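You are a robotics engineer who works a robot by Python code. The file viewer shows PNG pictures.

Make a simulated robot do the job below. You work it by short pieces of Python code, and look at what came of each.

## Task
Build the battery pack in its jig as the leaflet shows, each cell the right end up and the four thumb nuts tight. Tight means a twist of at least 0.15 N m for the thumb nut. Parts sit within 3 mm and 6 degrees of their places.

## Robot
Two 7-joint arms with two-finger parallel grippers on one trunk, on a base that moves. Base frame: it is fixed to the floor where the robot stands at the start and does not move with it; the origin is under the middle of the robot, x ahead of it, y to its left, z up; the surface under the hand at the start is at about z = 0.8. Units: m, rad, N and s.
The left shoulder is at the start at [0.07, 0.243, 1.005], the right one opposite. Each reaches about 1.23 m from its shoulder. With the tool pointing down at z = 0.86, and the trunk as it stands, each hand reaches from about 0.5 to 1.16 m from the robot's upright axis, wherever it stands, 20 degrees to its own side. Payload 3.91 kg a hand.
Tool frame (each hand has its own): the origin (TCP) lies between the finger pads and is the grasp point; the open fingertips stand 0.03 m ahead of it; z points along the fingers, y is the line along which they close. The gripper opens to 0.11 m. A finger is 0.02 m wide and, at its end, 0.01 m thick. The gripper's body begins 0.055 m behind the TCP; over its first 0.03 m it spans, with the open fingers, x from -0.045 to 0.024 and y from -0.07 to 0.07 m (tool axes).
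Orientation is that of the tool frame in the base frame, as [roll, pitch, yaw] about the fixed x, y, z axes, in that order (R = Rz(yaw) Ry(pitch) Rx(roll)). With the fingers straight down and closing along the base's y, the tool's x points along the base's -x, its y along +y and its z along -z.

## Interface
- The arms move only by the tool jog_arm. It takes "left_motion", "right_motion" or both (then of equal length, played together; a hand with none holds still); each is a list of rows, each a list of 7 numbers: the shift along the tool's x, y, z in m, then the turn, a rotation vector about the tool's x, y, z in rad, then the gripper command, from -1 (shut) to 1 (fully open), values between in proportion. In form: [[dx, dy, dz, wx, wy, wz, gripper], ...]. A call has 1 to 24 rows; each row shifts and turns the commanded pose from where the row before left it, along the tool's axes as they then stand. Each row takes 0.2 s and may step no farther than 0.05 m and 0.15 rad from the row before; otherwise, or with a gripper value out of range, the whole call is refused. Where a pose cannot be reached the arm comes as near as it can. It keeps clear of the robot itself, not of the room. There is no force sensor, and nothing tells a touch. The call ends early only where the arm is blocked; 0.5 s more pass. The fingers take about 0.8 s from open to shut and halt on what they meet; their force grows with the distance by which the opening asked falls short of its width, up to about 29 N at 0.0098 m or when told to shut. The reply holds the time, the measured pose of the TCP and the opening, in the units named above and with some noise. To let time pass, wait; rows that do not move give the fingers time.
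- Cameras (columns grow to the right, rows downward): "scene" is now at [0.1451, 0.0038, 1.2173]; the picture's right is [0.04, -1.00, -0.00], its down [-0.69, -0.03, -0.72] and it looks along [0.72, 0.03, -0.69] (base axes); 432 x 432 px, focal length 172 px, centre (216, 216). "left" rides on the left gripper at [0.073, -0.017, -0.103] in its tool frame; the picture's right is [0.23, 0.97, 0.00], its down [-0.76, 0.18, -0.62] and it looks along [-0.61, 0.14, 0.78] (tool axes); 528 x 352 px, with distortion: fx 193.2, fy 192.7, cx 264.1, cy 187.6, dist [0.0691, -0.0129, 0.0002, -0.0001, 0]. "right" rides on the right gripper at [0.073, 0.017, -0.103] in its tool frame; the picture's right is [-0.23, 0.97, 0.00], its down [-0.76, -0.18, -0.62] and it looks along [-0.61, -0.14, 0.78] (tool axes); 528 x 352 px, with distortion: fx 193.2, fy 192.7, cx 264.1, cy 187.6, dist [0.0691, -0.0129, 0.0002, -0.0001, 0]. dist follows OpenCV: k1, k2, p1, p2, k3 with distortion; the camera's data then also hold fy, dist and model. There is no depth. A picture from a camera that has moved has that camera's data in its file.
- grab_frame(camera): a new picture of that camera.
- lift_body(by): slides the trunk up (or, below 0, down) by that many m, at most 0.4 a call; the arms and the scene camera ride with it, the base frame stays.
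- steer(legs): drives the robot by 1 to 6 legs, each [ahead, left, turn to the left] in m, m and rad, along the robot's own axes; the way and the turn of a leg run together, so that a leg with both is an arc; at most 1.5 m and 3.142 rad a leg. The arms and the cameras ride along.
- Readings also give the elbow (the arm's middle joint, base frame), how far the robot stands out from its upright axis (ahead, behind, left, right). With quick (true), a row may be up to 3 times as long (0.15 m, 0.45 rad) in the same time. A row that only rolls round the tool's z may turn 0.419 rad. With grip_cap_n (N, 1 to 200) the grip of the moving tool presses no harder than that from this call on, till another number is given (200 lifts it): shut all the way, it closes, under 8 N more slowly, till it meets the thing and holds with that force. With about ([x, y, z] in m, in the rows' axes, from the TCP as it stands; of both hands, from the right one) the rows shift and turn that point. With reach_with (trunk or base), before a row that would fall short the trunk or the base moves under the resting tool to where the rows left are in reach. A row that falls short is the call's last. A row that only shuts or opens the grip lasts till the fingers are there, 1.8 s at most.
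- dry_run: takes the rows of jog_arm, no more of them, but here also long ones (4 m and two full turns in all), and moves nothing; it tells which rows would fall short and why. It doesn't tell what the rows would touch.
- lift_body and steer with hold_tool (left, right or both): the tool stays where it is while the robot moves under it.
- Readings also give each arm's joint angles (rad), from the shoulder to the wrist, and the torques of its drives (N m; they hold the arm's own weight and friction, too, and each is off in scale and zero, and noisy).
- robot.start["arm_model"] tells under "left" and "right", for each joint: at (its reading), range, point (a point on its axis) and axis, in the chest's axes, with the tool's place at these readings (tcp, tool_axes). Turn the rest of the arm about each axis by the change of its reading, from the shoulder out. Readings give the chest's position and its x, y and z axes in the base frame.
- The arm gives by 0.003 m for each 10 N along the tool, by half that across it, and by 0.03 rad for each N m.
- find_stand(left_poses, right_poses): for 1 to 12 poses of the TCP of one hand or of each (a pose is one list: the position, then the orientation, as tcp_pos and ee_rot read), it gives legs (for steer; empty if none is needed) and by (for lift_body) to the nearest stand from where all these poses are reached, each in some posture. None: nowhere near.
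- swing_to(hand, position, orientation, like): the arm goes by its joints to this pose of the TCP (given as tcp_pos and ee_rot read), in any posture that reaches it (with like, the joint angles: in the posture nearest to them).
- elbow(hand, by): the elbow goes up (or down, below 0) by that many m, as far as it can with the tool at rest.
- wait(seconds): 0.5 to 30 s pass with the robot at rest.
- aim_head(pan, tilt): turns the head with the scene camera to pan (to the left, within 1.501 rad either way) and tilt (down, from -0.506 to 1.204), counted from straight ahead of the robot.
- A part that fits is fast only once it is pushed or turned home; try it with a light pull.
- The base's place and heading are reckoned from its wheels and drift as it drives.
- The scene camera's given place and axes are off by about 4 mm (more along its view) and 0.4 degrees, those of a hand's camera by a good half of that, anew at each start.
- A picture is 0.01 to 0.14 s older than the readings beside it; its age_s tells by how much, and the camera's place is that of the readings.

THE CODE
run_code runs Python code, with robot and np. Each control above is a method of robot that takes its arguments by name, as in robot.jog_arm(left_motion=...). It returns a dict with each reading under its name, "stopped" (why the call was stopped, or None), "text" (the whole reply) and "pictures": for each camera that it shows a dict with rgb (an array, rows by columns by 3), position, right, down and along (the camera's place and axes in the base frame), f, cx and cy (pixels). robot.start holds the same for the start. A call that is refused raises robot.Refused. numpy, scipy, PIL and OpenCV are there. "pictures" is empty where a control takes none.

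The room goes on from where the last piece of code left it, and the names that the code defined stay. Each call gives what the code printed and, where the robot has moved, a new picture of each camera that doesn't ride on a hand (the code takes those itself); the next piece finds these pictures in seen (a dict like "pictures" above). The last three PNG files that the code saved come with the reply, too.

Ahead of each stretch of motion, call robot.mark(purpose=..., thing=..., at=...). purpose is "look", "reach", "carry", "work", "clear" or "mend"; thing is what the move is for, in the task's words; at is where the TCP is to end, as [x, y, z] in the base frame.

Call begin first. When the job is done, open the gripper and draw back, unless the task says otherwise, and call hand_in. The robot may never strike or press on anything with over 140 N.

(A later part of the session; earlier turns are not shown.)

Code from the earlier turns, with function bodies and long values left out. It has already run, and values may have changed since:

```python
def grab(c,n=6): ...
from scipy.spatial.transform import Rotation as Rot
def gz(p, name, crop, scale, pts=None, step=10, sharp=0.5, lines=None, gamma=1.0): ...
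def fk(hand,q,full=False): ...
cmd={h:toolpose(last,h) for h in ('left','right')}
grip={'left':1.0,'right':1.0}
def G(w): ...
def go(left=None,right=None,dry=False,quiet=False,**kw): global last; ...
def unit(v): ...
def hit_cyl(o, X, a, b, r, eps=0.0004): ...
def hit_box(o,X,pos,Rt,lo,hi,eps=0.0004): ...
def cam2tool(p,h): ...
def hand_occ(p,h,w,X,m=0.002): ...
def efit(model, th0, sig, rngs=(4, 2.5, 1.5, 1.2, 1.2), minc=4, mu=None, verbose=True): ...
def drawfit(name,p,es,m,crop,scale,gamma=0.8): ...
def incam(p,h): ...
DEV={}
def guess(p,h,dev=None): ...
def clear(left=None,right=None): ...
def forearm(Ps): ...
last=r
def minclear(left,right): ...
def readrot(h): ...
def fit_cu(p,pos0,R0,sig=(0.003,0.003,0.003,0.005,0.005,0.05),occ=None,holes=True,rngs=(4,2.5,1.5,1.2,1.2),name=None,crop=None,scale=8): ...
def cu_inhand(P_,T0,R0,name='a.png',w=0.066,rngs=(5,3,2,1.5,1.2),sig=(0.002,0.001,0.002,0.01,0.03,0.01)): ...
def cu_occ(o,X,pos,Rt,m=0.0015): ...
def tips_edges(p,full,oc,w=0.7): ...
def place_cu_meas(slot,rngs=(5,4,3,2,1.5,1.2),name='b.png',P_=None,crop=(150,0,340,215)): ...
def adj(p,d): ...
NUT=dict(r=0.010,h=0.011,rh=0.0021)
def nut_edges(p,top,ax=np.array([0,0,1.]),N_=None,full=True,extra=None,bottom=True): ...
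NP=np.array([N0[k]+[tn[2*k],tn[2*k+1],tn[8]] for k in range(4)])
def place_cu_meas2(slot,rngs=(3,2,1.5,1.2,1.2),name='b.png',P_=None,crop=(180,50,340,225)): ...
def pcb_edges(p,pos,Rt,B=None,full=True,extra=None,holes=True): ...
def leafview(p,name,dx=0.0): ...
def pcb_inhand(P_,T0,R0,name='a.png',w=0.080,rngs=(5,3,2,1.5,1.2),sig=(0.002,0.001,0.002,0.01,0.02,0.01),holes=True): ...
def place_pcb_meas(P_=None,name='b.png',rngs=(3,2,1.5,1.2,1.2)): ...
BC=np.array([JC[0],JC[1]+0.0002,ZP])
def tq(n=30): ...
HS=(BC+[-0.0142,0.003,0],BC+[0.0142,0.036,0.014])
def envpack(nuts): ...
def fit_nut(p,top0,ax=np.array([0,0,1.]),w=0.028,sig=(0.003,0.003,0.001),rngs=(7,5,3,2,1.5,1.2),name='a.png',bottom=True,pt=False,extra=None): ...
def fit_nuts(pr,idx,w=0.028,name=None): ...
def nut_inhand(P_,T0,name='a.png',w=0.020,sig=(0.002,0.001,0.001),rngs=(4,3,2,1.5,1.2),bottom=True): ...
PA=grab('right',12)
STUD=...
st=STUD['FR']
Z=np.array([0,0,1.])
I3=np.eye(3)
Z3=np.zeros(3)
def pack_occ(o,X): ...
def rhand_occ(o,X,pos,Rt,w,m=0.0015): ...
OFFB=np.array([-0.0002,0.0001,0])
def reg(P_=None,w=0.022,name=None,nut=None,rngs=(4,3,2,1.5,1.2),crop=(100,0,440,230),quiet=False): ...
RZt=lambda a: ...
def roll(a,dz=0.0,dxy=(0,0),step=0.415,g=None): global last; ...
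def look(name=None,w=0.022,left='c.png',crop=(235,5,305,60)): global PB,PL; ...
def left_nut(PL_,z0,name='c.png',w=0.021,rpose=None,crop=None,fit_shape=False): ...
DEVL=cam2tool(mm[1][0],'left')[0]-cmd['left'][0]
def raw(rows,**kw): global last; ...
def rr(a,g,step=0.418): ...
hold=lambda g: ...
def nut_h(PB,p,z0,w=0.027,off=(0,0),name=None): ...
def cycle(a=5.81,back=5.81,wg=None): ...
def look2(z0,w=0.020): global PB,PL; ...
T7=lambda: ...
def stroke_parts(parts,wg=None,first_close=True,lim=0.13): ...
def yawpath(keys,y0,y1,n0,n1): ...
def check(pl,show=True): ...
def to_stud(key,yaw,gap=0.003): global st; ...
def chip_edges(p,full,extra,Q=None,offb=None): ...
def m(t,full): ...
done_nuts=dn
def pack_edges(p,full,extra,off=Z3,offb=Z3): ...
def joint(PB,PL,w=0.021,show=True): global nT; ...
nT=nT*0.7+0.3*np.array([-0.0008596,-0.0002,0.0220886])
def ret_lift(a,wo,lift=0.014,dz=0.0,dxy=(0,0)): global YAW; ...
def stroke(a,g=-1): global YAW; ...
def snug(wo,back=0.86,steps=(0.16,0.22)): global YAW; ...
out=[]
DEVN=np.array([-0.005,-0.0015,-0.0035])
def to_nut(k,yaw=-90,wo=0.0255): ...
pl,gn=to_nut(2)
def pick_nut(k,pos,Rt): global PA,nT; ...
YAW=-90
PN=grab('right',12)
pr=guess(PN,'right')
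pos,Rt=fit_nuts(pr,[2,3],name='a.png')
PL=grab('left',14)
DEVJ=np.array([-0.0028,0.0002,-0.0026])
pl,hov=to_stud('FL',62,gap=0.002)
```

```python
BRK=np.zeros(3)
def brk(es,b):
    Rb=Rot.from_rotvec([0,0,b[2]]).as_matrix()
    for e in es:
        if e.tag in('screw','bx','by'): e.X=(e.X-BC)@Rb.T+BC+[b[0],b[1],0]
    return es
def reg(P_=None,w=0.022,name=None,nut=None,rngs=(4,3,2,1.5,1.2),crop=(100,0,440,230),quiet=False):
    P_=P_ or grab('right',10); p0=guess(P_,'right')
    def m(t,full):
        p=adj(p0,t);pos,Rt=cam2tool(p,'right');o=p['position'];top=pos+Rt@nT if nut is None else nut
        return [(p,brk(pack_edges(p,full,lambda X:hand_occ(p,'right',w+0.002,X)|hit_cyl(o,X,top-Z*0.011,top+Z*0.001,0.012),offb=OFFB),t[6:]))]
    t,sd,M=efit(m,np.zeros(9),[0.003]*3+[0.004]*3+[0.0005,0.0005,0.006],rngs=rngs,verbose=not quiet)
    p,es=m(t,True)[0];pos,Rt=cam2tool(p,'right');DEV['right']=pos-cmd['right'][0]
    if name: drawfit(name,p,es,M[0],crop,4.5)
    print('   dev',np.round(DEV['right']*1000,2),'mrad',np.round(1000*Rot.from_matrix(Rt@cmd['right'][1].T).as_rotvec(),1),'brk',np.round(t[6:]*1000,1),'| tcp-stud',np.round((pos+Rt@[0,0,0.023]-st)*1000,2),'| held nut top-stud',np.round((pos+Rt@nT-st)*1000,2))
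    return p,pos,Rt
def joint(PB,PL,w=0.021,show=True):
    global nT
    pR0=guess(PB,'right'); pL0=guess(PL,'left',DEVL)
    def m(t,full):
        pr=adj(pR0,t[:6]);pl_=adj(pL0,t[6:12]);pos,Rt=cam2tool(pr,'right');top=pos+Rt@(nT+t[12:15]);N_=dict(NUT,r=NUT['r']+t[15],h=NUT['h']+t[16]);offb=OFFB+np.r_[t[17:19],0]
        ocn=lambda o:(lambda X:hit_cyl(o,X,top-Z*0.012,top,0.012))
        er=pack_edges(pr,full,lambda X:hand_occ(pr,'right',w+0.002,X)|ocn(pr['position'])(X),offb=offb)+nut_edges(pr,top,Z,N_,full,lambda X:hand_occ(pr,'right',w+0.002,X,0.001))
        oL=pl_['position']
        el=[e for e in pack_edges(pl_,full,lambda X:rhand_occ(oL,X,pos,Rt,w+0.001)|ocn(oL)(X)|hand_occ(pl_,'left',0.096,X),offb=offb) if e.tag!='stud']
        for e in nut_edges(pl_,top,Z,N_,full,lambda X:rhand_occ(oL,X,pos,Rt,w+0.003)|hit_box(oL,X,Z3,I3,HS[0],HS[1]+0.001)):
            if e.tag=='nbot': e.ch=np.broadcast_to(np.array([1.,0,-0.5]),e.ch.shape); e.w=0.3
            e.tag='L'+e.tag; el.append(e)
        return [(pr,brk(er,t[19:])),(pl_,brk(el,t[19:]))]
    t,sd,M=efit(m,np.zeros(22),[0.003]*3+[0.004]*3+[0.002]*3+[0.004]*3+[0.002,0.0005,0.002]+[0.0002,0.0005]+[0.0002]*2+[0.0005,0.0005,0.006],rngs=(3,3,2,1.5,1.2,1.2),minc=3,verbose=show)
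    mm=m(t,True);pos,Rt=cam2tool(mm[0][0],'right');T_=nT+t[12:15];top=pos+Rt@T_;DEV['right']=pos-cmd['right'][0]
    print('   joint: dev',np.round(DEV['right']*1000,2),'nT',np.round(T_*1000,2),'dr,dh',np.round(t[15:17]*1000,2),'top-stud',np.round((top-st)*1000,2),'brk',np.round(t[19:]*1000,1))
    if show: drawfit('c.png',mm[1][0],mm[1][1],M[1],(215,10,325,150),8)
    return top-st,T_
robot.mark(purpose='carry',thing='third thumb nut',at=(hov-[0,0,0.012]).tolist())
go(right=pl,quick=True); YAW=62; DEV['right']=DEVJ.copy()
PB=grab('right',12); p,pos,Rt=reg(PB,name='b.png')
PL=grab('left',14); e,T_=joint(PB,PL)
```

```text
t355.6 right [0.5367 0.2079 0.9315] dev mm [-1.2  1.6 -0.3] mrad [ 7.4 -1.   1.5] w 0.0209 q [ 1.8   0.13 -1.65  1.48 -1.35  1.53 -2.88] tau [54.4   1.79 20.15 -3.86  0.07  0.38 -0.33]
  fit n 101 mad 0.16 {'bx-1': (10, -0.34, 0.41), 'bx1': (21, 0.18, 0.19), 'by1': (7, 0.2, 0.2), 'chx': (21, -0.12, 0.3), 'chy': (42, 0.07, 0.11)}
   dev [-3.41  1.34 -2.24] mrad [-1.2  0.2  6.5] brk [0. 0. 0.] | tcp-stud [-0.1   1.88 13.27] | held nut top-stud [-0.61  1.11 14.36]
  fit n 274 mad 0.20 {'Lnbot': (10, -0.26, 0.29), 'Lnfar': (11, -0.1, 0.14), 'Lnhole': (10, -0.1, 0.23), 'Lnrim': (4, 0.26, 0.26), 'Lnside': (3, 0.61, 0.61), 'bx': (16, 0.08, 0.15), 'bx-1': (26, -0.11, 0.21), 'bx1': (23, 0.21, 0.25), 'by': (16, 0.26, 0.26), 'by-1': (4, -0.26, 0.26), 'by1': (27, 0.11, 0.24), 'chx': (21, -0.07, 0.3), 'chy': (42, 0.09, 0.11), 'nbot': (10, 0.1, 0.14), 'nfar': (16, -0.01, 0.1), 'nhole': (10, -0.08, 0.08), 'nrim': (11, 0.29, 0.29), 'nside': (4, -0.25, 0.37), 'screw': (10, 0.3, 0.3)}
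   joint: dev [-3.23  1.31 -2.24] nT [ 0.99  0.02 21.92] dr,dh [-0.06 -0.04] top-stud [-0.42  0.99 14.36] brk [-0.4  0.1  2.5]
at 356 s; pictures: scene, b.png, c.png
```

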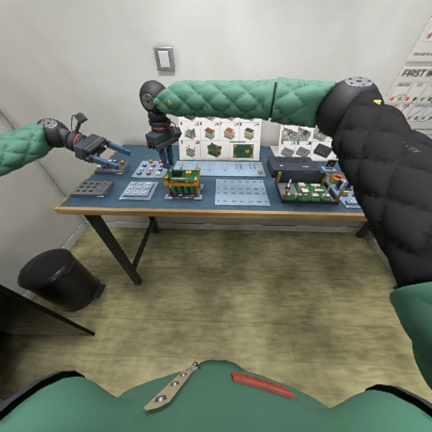

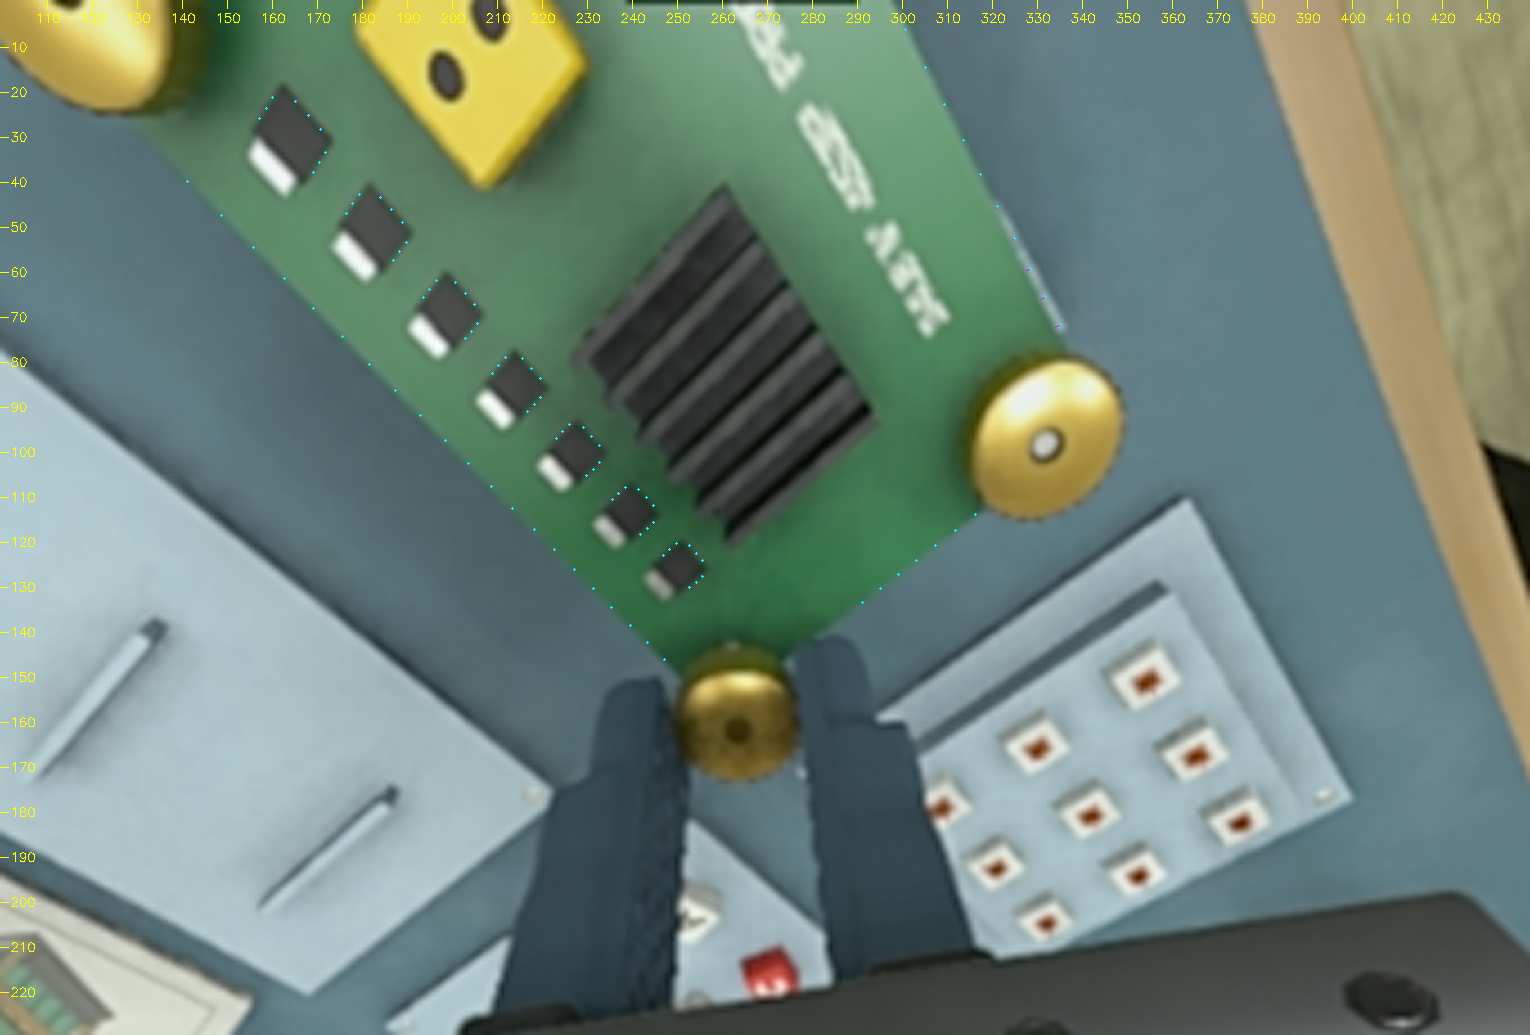

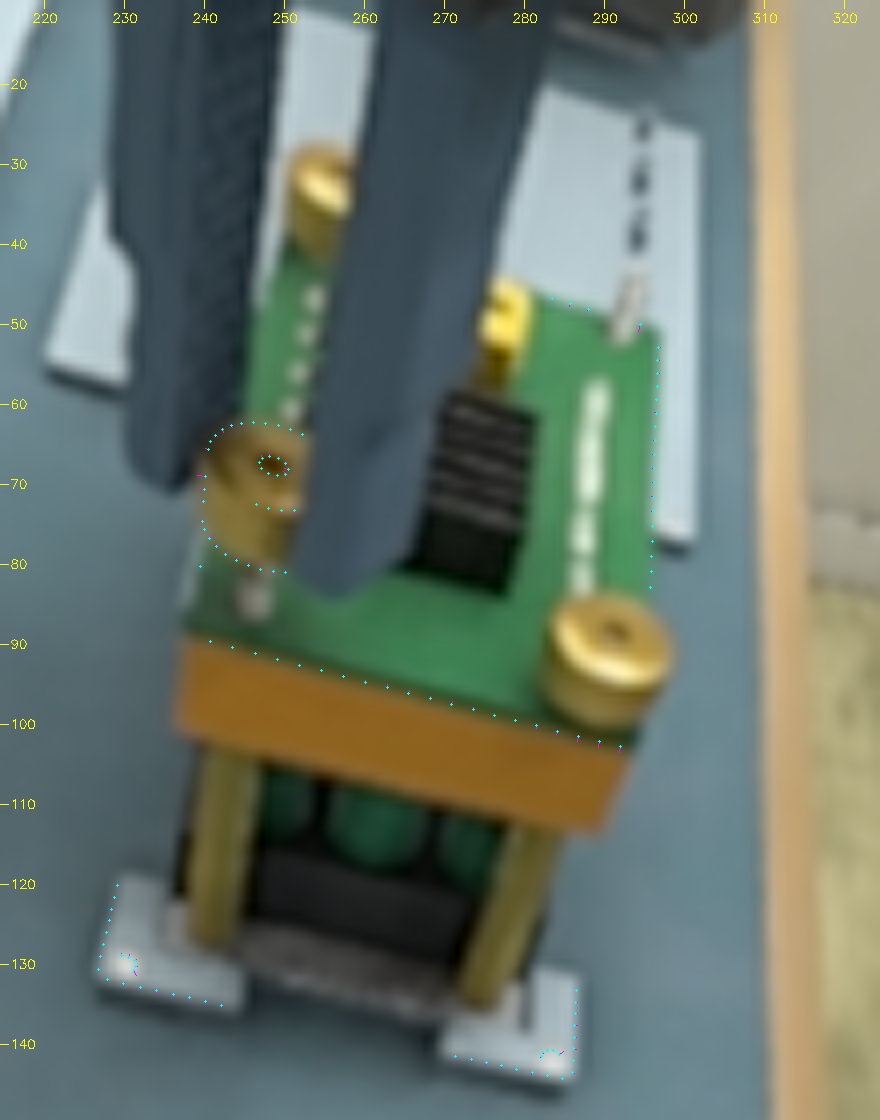

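```python
nT=(nT+T_)/2
def set_on(e):
    p0_,R0_=cmd['right']; d=-np.r_[e[:2],0]*0.7
    go(right=[(1,p0_+d-Z*0.0008,None,None),(3,p0_+d-Z*(e[2]-0.0072),None,None)])
    t0=last['right_joint torques'][0]
    p_,pos,Rt=reg(quiet=True); e2=pos+Rt@nT-st
    assert e2[2]<0.0085, 'did not slide on'
    go(right=[(2,cmd['right'][0]-Z*(e2[2]-0.0042+0.0022),None,None)])
    return reg(quiet=True)
_=set_on((e+np.array([-0.00061,0.00111,0.01436]))/2)
PL=grab('left',14); zl,pl_=left_nut(PL,0.004)
```

```text
t356.8 right [0.5363 0.2062 0.9248] dev mm [-2.   0.7  0.2] mrad [ 7.4 -1.  -0.5] w 0.0209 q [ 1.8   0.13 -1.65  1.49 -1.35  1.53 -2.88] tau [55.21  1.63 20.72 -3.8   0.21  0.46 -0.33]
   dev [-3.33  0.1  -1.08] mrad [-1.3  0.1  6.1] brk [0. 0. 0.] | tcp-stud [ 0.34 -0.09  7.27] | held nut top-stud [-0.16 -0.91  8.36]
t357.5 right [0.5365 0.2082 0.9216] dev mm [-1.8  2.7  3.4] mrad [ 9.2 -1.9  0.5] w 0.0209 q [ 1.79  0.13 -1.65  1.49 -1.36  1.52 -2.88] tau [49.9   1.31 16.61 -2.36  0.45  1.04 -0.37]
   dev [-3.7   0.5   2.04] mrad [-0.6  0.1  5.6] brk [0. 0. 0.] | tcp-stud [-0.03  0.32  4.03] | held nut top-stud [-0.52 -0.5   5.12]
   left cam: nut top-stud [ 0.03 -0.    5.66] sd 0.35 dr,dh [ 0. -0.]
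at 357 s; pictures: scene, c.png
```

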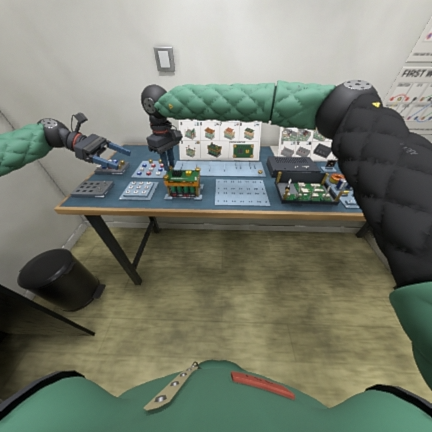

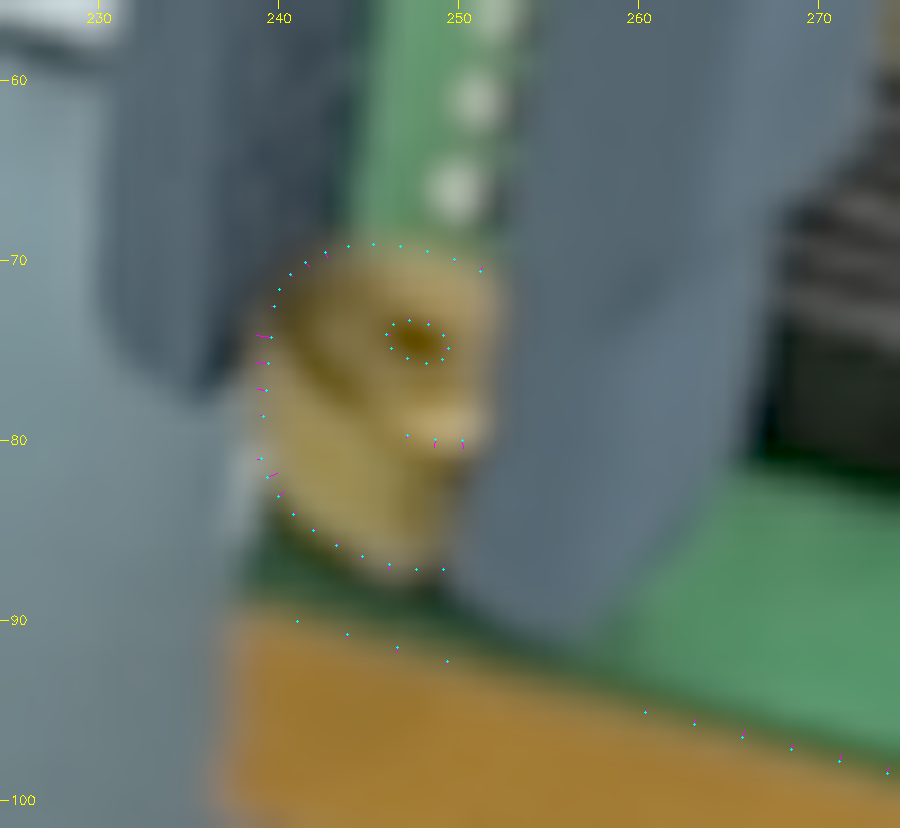

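```python
def latF():
    q=np.array(last['right_joint angles']); xx,Rr,Ps,As=fk('right',q,True); J=np.cross(As,xx+Rr@[0,0,0.026]-Ps)
    t=np.array(last['right_joint torques'])[4:6]-[0.12,0.42]-As[4:6,2]*(-T7()); return np.linalg.solve(J[4:6,:2],t)
print('drive force',latF())
p0_,R0_=cmd['right']; ecc=np.array([0.0005,0,0]); c=p0_+R0_@ecc; F=latF(); sh=np.r_[-F*0.00015,0]
A=np.radians(350); n=15
pl=[(c+sh*min(1,i/3)+Z*0.001*min(1,i/3)-R0_@RZt(A*i/n)@ecc,R0_@RZt(A*i/n),-1) for i in range(1,n+1)]
print(minclear(None,[(x,R_,G(0.021)) for x,R_,_ in pl])); check(pl,False)
robot.mark(purpose='work',thing='third thumb nut',at=p0_.tolist())
go(right=pl,quick=True); YAW-=350
zr,zl=look2(0.004); print(latF(),[l for l in last['text'].split('\n') if 'right joints allow' in l])
```

```text
drive force [-2.1237 -2.4766]
{'Lbody': 234, 'Lfing': 149, 'Rbody': 79, 'Rfing': 2, 'LR': 68}
forearm 0.27 q [ 2.31 -0.12 -2.35  1.47 -0.57  1.04  2.86] elbow [ 0.271 -0.151  1.336] steps 0.0 0.407
t360.8 right [0.5369 0.2062 0.92  ] dev mm [-1.6  0.3  0.8] mrad [-0.5  5.   5. ] w 0.0209 q [ 2.34 -0.14 -2.39  1.48 -0.52  1.    2.82] tau [ 44.44  11.28   9.45 -10.93   0.28  -0.02  -0.33]
   dev [-3.95 -0.06  0.51] mrad [-1.2  0.3  6. ] brk [0. 0. 0.] | tcp-stud [-0.05  0.15  3.5 ] | held nut top-stud [-0.39 -0.74  4.59]
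  fit n 39 mad 0.12 {'nfar': (15, 0.02, 0.1), 'nhole': (10, -0.03, 0.1), 'nrim': (11, 0.28, 0.32), 'nside': (3, 0.27, 0.41)}
   right cam: nut top-stud [ 0.   -0.    3.93]
   left cam: nut top-stud [ 0.03 -0.    5.09] sd 0.33 dr,dh [-0. -0.]
   elbow [0.2512, -0.144, 1.3592]
[0.4088 2.2173] ["right joints allow a turn about the tool's z of: [0.349, -6.109]"]
at 361 s; pictures: scene, c.png, a.png
```

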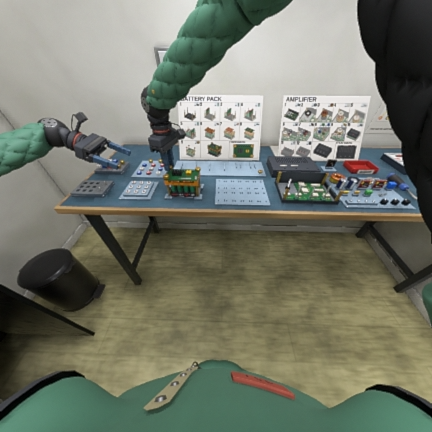

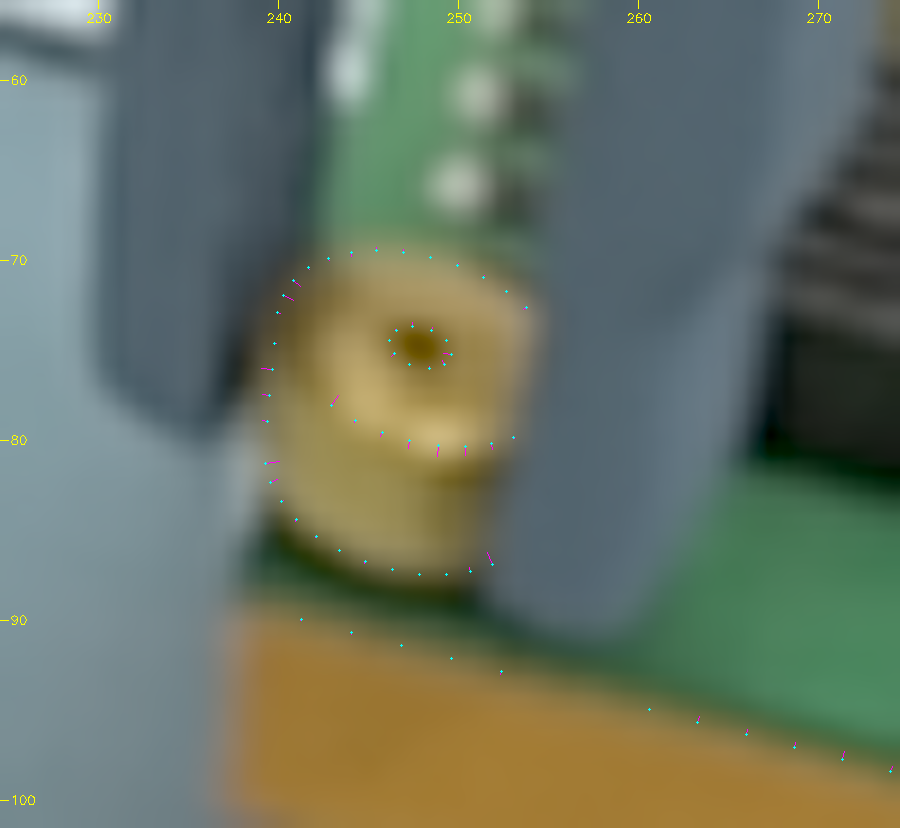

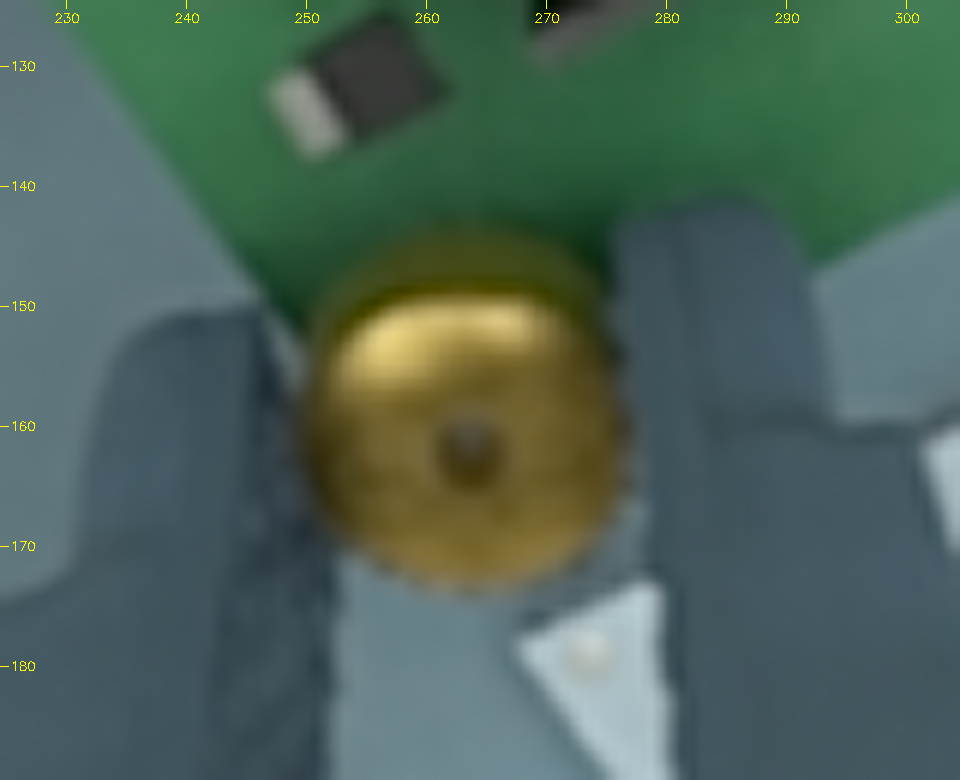

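```python
def centred_stroke(a,w,z0):
    global YAW,PB
    PB=grab('right',8); p,pos,Rt=reg(PB,w=w,nut=st+[0,0,z0],quiet=True); e=pos+Rt@[0,0,0.023]-st
    assert np.linalg.norm(e[:2])<0.0025 and -0.0012<e[2]<0.0025
    rows=[]
    if np.linalg.norm(e[:2])>0.001:
        v=cmd['right'][1].T@np.r_[-0.6*e[:2],0]; rows=[[v[0],v[1],v[2],0,0,0,grip['right']]]
    raw(rows+hold(-1)+rr(a,-1)); YAW-=np.degrees(a)
for i in range(3):
    ret_lift(A,G(0.026),dxy=(-0.0004,-0.0005) if i==0 else (0,0))
    centred_stroke(A,0.026,0.0035-0.0008*i)
    zr,zl=look2(0.0032-0.0008*i); print('T',round(T7(),2),latF())
```

```text
t361.6 right [0.5354 0.2073 0.9199] dev mm [-3.1  1.4  0.7] mrad [ 1.8 -4.3  4. ] w 0.026 q [ 2.34 -0.15 -2.4   1.49 -0.52  0.99  2.83] tau [ 47.87  13.18   9.5  -11.71   0.12   0.4   -0.35]
t365.4 right [0.5365 0.2067 0.9187] dev mm [-1.6  1.3 -0.5] mrad [3.5 4.5 2.5] w 0.026 q [ 1.78  0.13 -1.64  1.49 -1.36  1.53 -2.88] tau [55.45  1.26 20.68 -3.29  0.11  0.43 -0.28]
   dev [-3.48 -0.31 -1.74] mrad [-1.2  0.2  6. ] brk [0. 0. 0.] | tcp-stud [ 0.02 -0.6   1.26] | held nut top-stud [-0.47 -1.42  2.35]
t369.3 right [0.5361 0.2053 0.9181] dev mm [-2.  -0.1 -1.1] mrad [ 6.5  0.6 -2. ] w 0.0196 q [ 2.31 -0.12 -2.35  1.49 -0.58  1.    2.87] tau [ 48.51  11.38  10.89 -11.55   0.16   0.27  -0.35]
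   dev [-3.86 -0.45 -2.35] mrad [-0.3  0.5  5.8] brk [0. 0. 0.] | tcp-stud [-0.36 -0.71  0.64] | held nut top-stud [-0.71 -1.61  1.73]
  fit n 39 mad 0.20 {'nfar': (15, -0.03, 0.08), 'nhole': (10, -0.13, 0.13), 'nrim': (10, 0.4, 0.4), 'nside': (4, 0.16, 0.39)}
   right cam: nut top-stud [-0.06  0.03  2.88]
   left cam: nut top-stud [ 0.06 -0.    4.36] sd 0.35 dr,dh [-0. -0.]
   elbow [0.2642, -0.1564, 1.351]
T -0.05 [0.0813 0.7768]
t370.1 right [0.5363 0.2055 0.9185] dev mm [-1.8  0.1 -0.7] mrad [ 6.5  0.6 -1. ] w 0.0256 q [ 2.31 -0.12 -2.35  1.49 -0.58  1.01  2.86] tau [ 48.69  12.01  10.59 -11.61   0.11   0.46  -0.35]
t373.9 right [0.5367 0.2053 0.9189] dev mm [-1.4 -0.1 -0.3] mrad [7.  2.6 2.5] w 0.0256 q [ 1.78  0.13 -1.63  1.49 -1.37  1.54 -2.88] tau [54.89  0.91 20.4  -3.44  0.04  0.35 -0.31]
   dev [-3.49 -0.05 -1.44] mrad [-1.   0.   6.2] brk [0. 0. 0.] | tcp-stud [ 0.02 -0.33  1.55] | held nut top-stud [-0.48 -1.15  2.64]
t378.0 right [0.5363 0.2054 0.9181] dev mm [-1.8 -0.  -1.1] mrad [ 6.5 -2.7 -3. ] w 0.0195 q [ 2.28 -0.09 -2.31  1.49 -0.65  1.03  2.91] tau [ 48.3   11.43  11.8  -11.72   0.28   0.46  -0.32]
   dev [-3.72  0.02 -2.26] mrad [-0.5  0.3  5.2] brk [0. 0. 0.] | tcp-stud [-0.22 -0.25  0.74] | held nut top-stud [-0.56 -1.15  1.82]
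  fit n 37 mad 0.30 {'nfar': (15, -0.08, 0.08), 'nhole': (8, -0.32, 0.32), 'nrim': (10, 0.44, 0.44), 'nside': (4, 0.02, 0.3)}
   right cam: nut top-stud [-0.05  0.03  2.07]
   left cam: nut top-stud [ 0.07 -0.    3.54] sd 0.35 dr,dh [-0. -0.]
   elbow [0.2707, -0.1695, 1.3409]
T -0.02 [-0.8828  0.3159]
t378.8 right [0.5364 0.2054 0.9186] dev mm [-1.7 -0.  -0.6] mrad [ 5.6  0.9 -3. ] w 0.0256 q [ 2.28 -0.09 -2.31  1.49 -0.65  1.03  2.91] tau [ 49.38  10.47  11.27 -11.15   0.06   0.5   -0.33]
t382.6 right [0.5364 0.2064 0.9186] dev mm [-1.7  1.  -0.6] mrad [2.6 2.7 3.5] w 0.0256 q [ 1.76  0.13 -1.61  1.49 -1.38  1.56 -2.88] tau [54.92  1.51 20.8  -3.2   0.2   0.39 -0.28]
   dev [-3.09  0.06 -1.22] mrad [-1.5 -0.2  6.6] brk [0. 0. 0.] | tcp-stud [ 0.43 -0.23  1.77] | held nut top-stud [-0.07 -1.05  2.86]
t386.5 right [0.5361 0.2066 0.9182] dev mm [-2.   1.2 -1. ] mrad [ 8.7  0.9 -1. ] w 0.0197 q [ 2.26 -0.07 -2.27  1.49 -0.7   1.06  2.94] tau [ 50.45  10.69  11.68 -11.24  -0.23   0.42  -0.27]
   dev [-3.76  0.13 -1.98] mrad [-0.2  0.6  4.8] brk [0. 0. 0.] | tcp-stud [-0.27 -0.13  1.02] | held nut top-stud [-0.61 -1.03  2.1 ]
  fit n 36 mad 0.22 {'nfar': (15, -0.1, 0.12), 'nhole': (8, -0.51, 0.51), 'nrim': (10, 0.31, 0.34), 'nside': (3, 0.12, 0.19)}
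   right cam: nut top-stud [-0.07  0.04  1.15]
   left cam: nut top-stud [ 0.03 -0.    2.83] sd 0.37 dr,dh [-0. -0.]
   elbow [0.2845, -0.1817, 1.3318]
T 0.03 [ 1.6892 -0.9492]
at 387 s; pictures: scene, c.png, a.png
```

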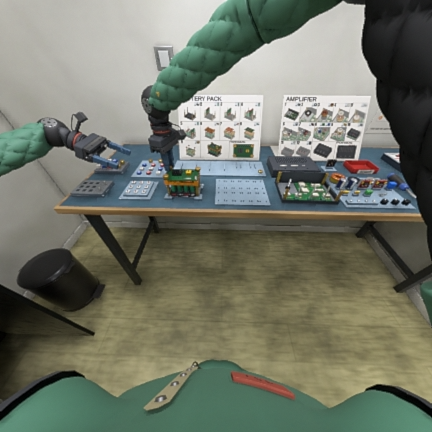

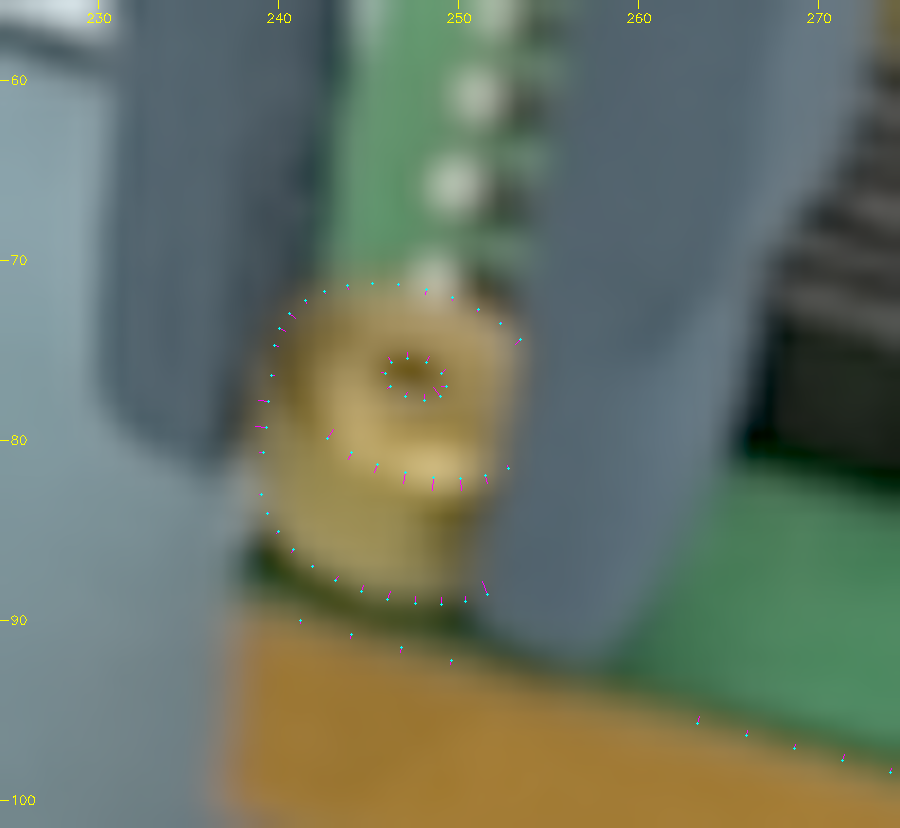

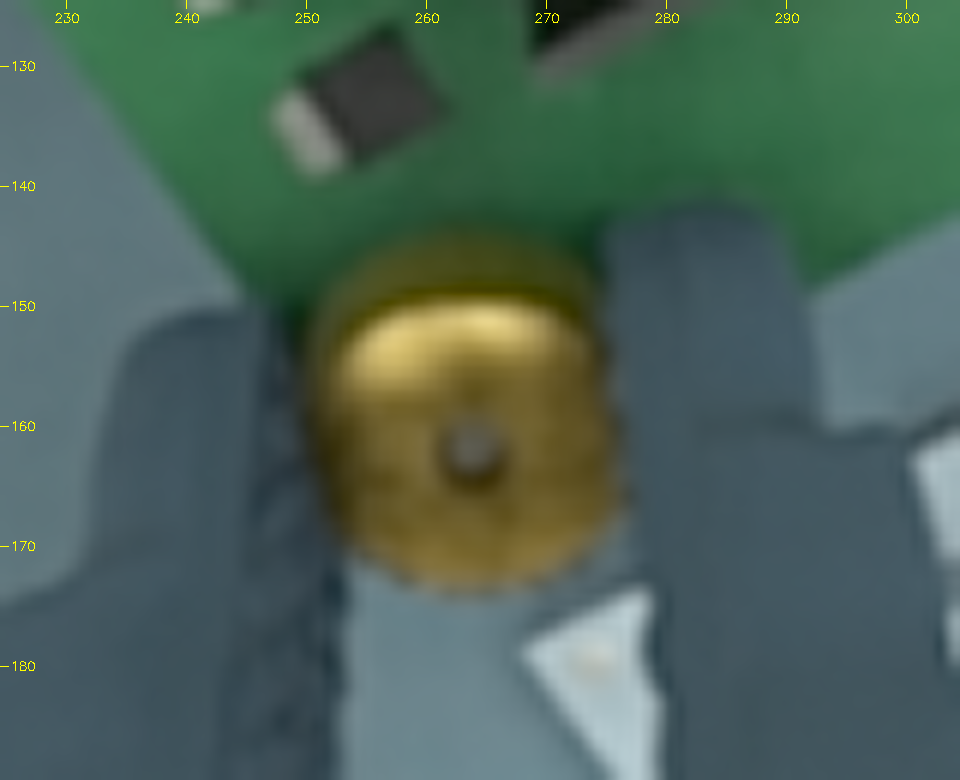

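```python
def finish(w,first=2.4,total=6.1,step=0.46):
    global YAW
    centred_stroke(first,w,0.0015); tot=first; out=[(tot,last['right_grip_width'],round(T7(),2))]
    while tot+step<=total and not any(o[1]>0.0202 for o in out[1:]):
        raw(rr(step,-1,step/2)); YAW-=np.degrees(step); tot+=step; out.append((round(tot,2),last['right_grip_width'],round(T7(),2)))
    print(out); return out
ret_lift(A,G(0.026),dz=-0.0008)
finish(0.026); zr,zl=look2(0.0012)
```

```text
t387.5 right [0.5376 0.2066 0.9181] dev mm [-0.5  1.2 -1.1] mrad [ 6.2  2.8 -4. ] w 0.0255 q [ 2.26 -0.07 -2.27  1.49 -0.7   1.06  2.94] tau [ 49.4   10.47  12.48 -11.18   0.16   0.53  -0.32]
t391.3 right [0.5368 0.2074 0.9167] dev mm [-1.3  2.  -1.7] mrad [3.9 3.1 4.5] w 0.0255 q [ 1.75  0.13 -1.6   1.49 -1.4   1.57 -2.88] tau [55.83  0.59 20.87 -2.46  0.06  0.45 -0.31]
   dev [-3.4   0.16 -2.46] mrad [-1.2  0.1  6.3] brk [0. 0. 0.] | tcp-stud [ 0.11 -0.12 -0.27] | held nut top-stud [-0.39 -0.94  0.82]
t393.4 right [0.5365 0.2071 0.9168] dev mm [-1.6  1.7 -1.6] mrad [ 4.1 -3.7  5.3] w 0.0203 q [ 1.88  0.11 -1.77  1.49 -1.26  1.43 -0.51] tau [53.75  2.28 20.64 -4.69  0.49  0.37 -0.24]
t394.7 right [0.5364 0.2072 0.9168] dev mm [-1.7  1.8 -1.6] mrad [-0.5 -2.5  1.3] w 0.0203 q [ 1.91  0.11 -1.8   1.49 -1.23  1.41 -0.05] tau [58.98  4.98 23.04 -6.51  0.09  0.44 -0.29]
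[(2.4, 0.0203, 0.06), (2.86, 0.0203, 0.01)]
   dev [-3.85 -1.27 -3.22] mrad [-0.4 -2.7  1.3] brk [-0.7  0.   2.3] | tcp-stud [-0.28 -1.54 -1.02] | held nut top-stud [-0.03 -0.62  0.07]
  fit n 29 mad 0.33 {'nfar': (14, -0.17, 0.26), 'nhole': (6, -0.41, 0.41), 'nrim': (5, -0.61, 0.61), 'nside': (4, 0.0, 0.13)}
   right cam: nut top-stud [ 0.13 -0.1   2.7 ]
   left cam: nut top-stud [ 0.07 -0.    2.83] sd 0.35 dr,dh [-0. -0.]
   elbow [0.3651, -0.2684, 1.1811]
at 395 s; pictures: scene, c.png, a.png
```

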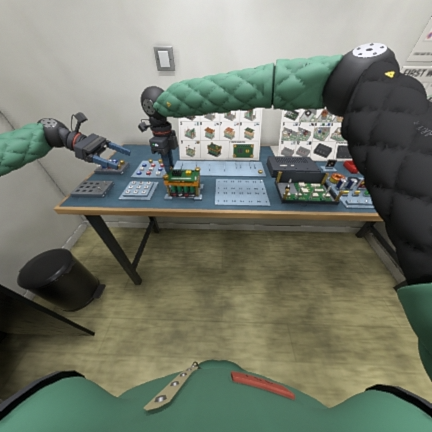

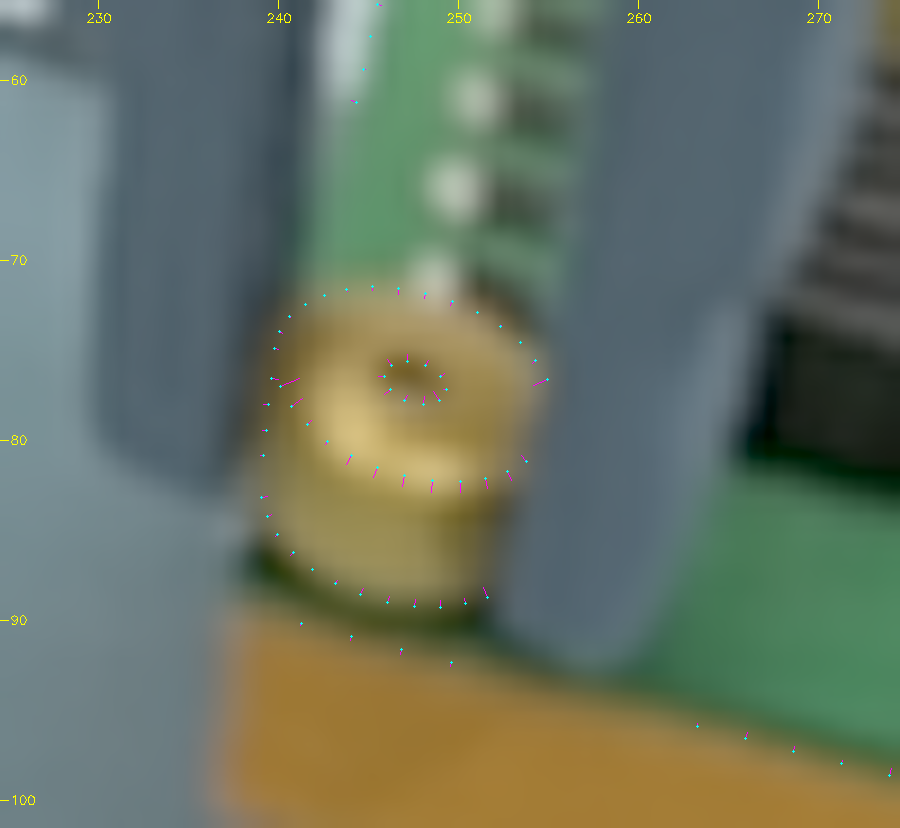

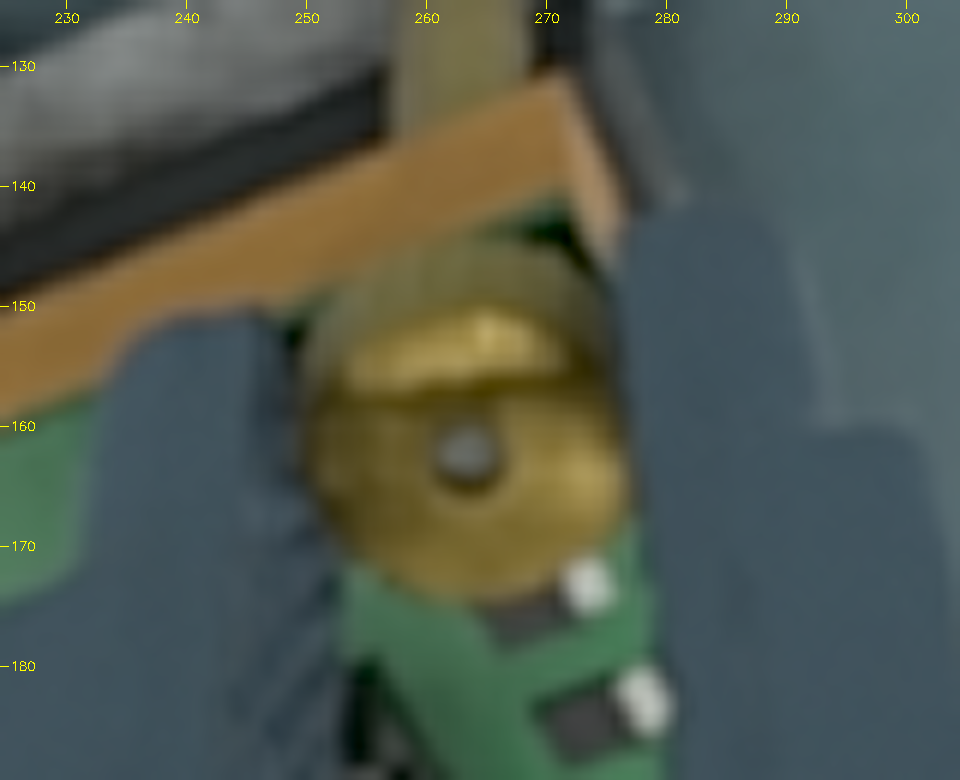

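```python
import inspect
robot.mark(purpose='work',thing='thumb nut',at=[0.5346,0.2057,0.916])
out=[];tot=2.86
for i in range(5):
    raw(rr(0.46,-1,0.23)); YAW-=np.degrees(0.46); tot+=0.46
    out.append((round(tot,2),last['right_grip_width'],round(T7(),2)))
    if max(o[2] for o in out)>=0.2 and out[-1][1]>0.0204: break
    if out[-1][1]>=0.0208: break
print(out, last['right_joint angles'][6])
```

```text
t395.5 right [0.5363 0.207  0.917 ] dev mm [-1.8  1.6 -1.4] mrad [ 4.7 -0.4  3.3] w 0.0203 q [ 1.94  0.1  -1.85  1.49 -1.18  1.37  0.39] tau [59.28  5.6  22.31 -8.   -0.03  0.67 -0.14]
t396.5 right [0.5365 0.2071 0.9172] dev mm [-1.6  1.7 -1.2] mrad [5.5 3.7 3.3] w 0.0209 q [ 1.98  0.09 -1.89  1.49 -1.14  1.34  0.83] tau [57.77  4.99 20.76 -8.12  0.02  0.31 -0.17]
[(3.32, 0.0203, 0.16), (3.78, 0.0209, 0.13)] 0.834
at 396 s; pictures: scene
```

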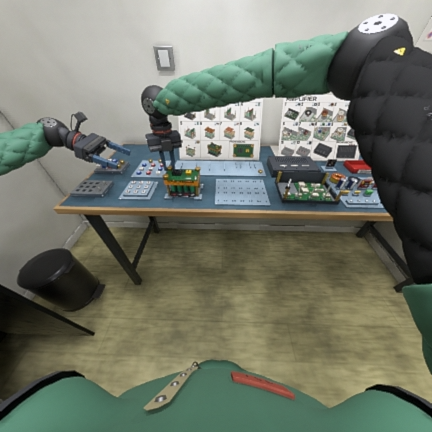

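```python
out=[]
for i in range(5):
    raw(rr(0.22,-1,0.22)); YAW-=np.degrees(0.22); tot+=0.22
    out.append((round(tot,2),last['right_grip_width'],round(T7(),2)))
    if len(out)>2 and out[-1][2]>=0.2: break
print(out, last['right_joint angles'][6])
```

```text
t397.1 right [0.5361 0.2071 0.919 ] dev mm [-2.   1.7  0.6] mrad [ 3.  -1.4  0.3] w 0.0209 q [ 2.    0.08 -1.92  1.49 -1.11  1.31  1.04] tau [55.67  5.41 19.96 -8.26 -0.03  0.21 -0.27]
t397.6 right [0.536  0.2071 0.9194] dev mm [-2.1  1.7  1. ] mrad [ 2.6  1.  -2.7] w 0.0202 q [ 2.02  0.08 -1.95  1.49 -1.08  1.29  1.26] tau [55.47  7.39 18.63 -8.77 -0.06  0.95 -0.39]
t398.3 right [0.5364 0.207  0.9195] dev mm [-1.7  1.6  1.1] mrad [6.5 3.7 7.3] w 0.0193 q [ 2.04  0.07 -1.97  1.49 -1.06  1.27  1.46] tau [54.46  6.5  17.3  -8.69 -0.04  0.4  -0.12]
t398.9 right [0.5367 0.2068 0.9187] dev mm [-1.4  1.4  0.3] mrad [4.9 4.4 4.3] w 0.0193 q [ 2.06  0.05 -2.01  1.49 -1.02  1.24  1.66] tau [54.95  6.43 18.54 -9.16  0.26  0.28 -0.11]
t399.5 right [0.5367 0.2067 0.9187] dev mm [-1.4  1.3  0.3] mrad [ 5.9  1.8 10.3] w 0.0193 q [ 2.09  0.04 -2.04  1.49 -0.99  1.22  1.86] tau [55.45  6.6  17.87 -9.67  0.07  0.33 -0.09]
[(4.0, 0.0209, 0.03), (4.22, 0.0202, -0.09), (4.44, 0.0193, 0.18), (4.66, 0.0193, 0.19), (4.88, 0.0193, 0.21)] 1.861
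at 399 s; pictures: scene
```

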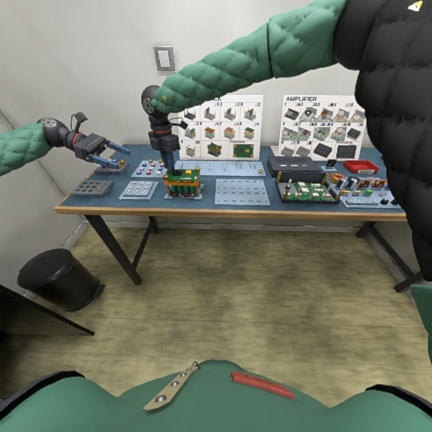

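```python
out=[]
for i in range(3):
    raw(rr(0.22,-1,0.22)); YAW-=np.degrees(0.22); tot+=0.22
    out.append((round(tot,2),last['right_grip_width'],round(T7(),2)))
    if out[-1][1]>=0.0199 or out[-1][2]>=0.23: break
print(out, last['right_joint angles'][6], YAW)
```

```text
t400.1 right [0.5366 0.2067 0.9187] dev mm [-1.5  1.3  0.3] mrad [ 6.5  4.7 10.3] w 0.0194 q [ 2.11  0.03 -2.06  1.49 -0.96  1.2   2.06] tau [ 55.48   8.25  17.66 -10.07   0.17   0.17  -0.04]
[(5.1, 0.0194, 0.26)] 2.063 -230.20847551671977
at 400 s; pictures: scene
```

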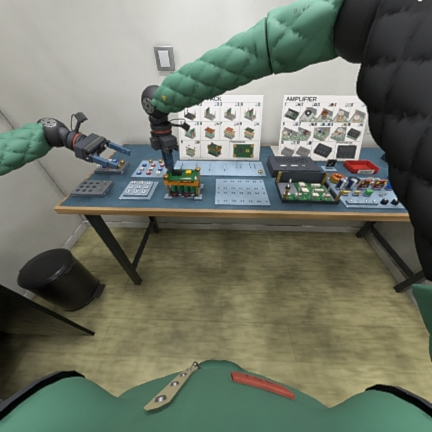

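```python
done_nuts.append(STUD['FL']+[0,0,0.001])
pl,gn=to_nut(3,yaw=-90,wo=0.0255)
print(NP, gn)
for p in pl: print(np.round(p[0],4), np.round(np.degrees(Rot.from_matrix(p[1]).as_euler('xyz')),1), p[2])
```

```text
[[ 0.6584 -0.0685  0.8147]
 [ 0.658  -0.107   0.8147]
 [ 0.6578 -0.1454  0.8147]
 [ 0.6576 -0.1839  0.8147]] [ 0.6626 -0.1824  0.841 ]
[0.5381 0.2054 0.9295] [180.    0.  -50.2] -0.5363636363636364
[0.5381 0.2054 0.9444] [180.    0.  -50.2] -0.5363636363636364
[0.5418 0.194  0.9544] [180.    0.  -43.4] -0.47272727272727266
[0.5496 0.1698 0.9522] [180.    0.  -35.1] -0.47272727272727266
[0.5594 0.139  0.949 ] [180.    0.  -25.6] -0.47272727272727266
[0.5709 0.1033 0.9449] [180.    0.  -15.1] -0.47272727272727266
[0.5834 0.0643 0.9401] [180.    0.   -3.8] -0.47272727272727266
[0.5965 0.0234 0.9345] [180.    0.    7.9] -0.47272727272727266
[ 0.6097 -0.0177  0.9284] [180.    0.   19.9] -0.47272727272727266
[ 0.6225 -0.0574  0.9217] [180.    0.   31.9] -0.47272727272727266
[ 0.6343 -0.0941  0.9147] [180.    0.   43.6] -0.47272727272727266
[ 0.6446 -0.1264  0.9073] [180.    0.   54.8] -0.47272727272727266
[ 0.653  -0.1525  0.8997] [180.    0.   65.4] -0.47272727272727266
[ 0.659 -0.171  0.892] [180.    0.   74.9] -0.47272727272727266
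[ 0.6606 -0.1761  0.8781] [180.    0.   83.2] -0.47272727272727266
[ 0.6619 -0.1801  0.8619] [-180.    0.   90.] -0.47272727272727266
[ 0.6626 -0.1824  0.852 ] [-180.    0.   90.] -0.47272727272727266
at 400 s; pictures: none, as the robot has not moved
```

```python
envpack(done_nuts[:2])
tr=check(pl)
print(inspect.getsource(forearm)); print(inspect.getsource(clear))
```

```text
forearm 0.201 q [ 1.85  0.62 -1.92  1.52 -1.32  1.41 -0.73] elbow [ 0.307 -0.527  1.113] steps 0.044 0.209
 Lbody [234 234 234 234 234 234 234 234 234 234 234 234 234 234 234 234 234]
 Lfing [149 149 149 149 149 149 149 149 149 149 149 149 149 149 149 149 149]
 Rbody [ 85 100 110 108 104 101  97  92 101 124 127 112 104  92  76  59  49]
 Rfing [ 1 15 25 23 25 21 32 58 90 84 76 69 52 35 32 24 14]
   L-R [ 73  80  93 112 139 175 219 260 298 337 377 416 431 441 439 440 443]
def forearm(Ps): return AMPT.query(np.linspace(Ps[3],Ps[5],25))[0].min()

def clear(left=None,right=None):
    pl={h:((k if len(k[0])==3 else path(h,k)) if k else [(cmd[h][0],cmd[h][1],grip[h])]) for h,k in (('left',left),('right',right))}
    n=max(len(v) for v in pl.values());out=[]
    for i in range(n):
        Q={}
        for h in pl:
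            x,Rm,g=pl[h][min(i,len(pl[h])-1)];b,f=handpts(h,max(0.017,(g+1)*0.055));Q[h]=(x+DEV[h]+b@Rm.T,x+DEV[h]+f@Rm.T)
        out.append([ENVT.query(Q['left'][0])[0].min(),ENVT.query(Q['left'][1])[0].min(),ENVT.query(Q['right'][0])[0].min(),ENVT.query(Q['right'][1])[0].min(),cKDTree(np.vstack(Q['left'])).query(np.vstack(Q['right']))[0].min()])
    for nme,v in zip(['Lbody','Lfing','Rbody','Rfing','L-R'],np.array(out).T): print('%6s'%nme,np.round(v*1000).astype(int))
at 400 s; pictures: none, as the robot has not moved
```

```python
robot.mark(purpose='clear',thing='thumb nut',at=[0.5381,0.2054,0.9444])
raw(hold(G(0.0255)))
robot.mark(purpose='reach',thing='thumb nut',at=[float(v) for v in NP[3]+[0,0,0.0228]])
go(right=pl,quick=True); YAW=-90; DEV['right']=DEVN.copy()
envpack(done_nuts)
PR=grab('right',12)
pos,Rt=fit_nuts(guess(PR,'right'),[3],name='a.png')
from PIL import Image
Image.fromarray(np.clip(PR['rgb'],0,255).astype(np.uint8)).resize((1056,704),Image.LANCZOS).save('b.png')
```

```text
t401.6 right [0.536  0.2066 0.9183] dev mm [-2.1  1.2 -0.1] mrad [ 5.8  4.  -0.7] w 0.0256 q [ 2.11  0.03 -2.07  1.49 -0.96  1.2   2.08] tau [52.31  6.08 16.53 -9.11  0.09  0.42 -0.32]
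t405.3 right [ 0.6612 -0.1814  0.8499] dev mm [-1.4  1.  -2.1] mrad [ 4.  -5.6  0.2] w 0.0287 q [ 1.86  0.61 -1.93  1.53 -1.33  1.38 -0.72] tau [54.78 -4.36 20.28 -3.79  0.1   0.37 -0.29]
  fit n 57 mad 0.13 {'nbot': (12, 0.02, 0.15), 'nfar': (17, 0.03, 0.05), 'nhole': (10, -0.19, 0.19), 'nrim': (10, 0.02, 0.11), 'nside': (8, -0.08, 0.13)}
   dev [-5.9  -2.86 -3.77] nut in tool [ 1.37  0.9  33.53] sd [0.78 0.81 1.01 3.86 3.92 7.86]
at 405 s; pictures: scene, a.png, b.png
```

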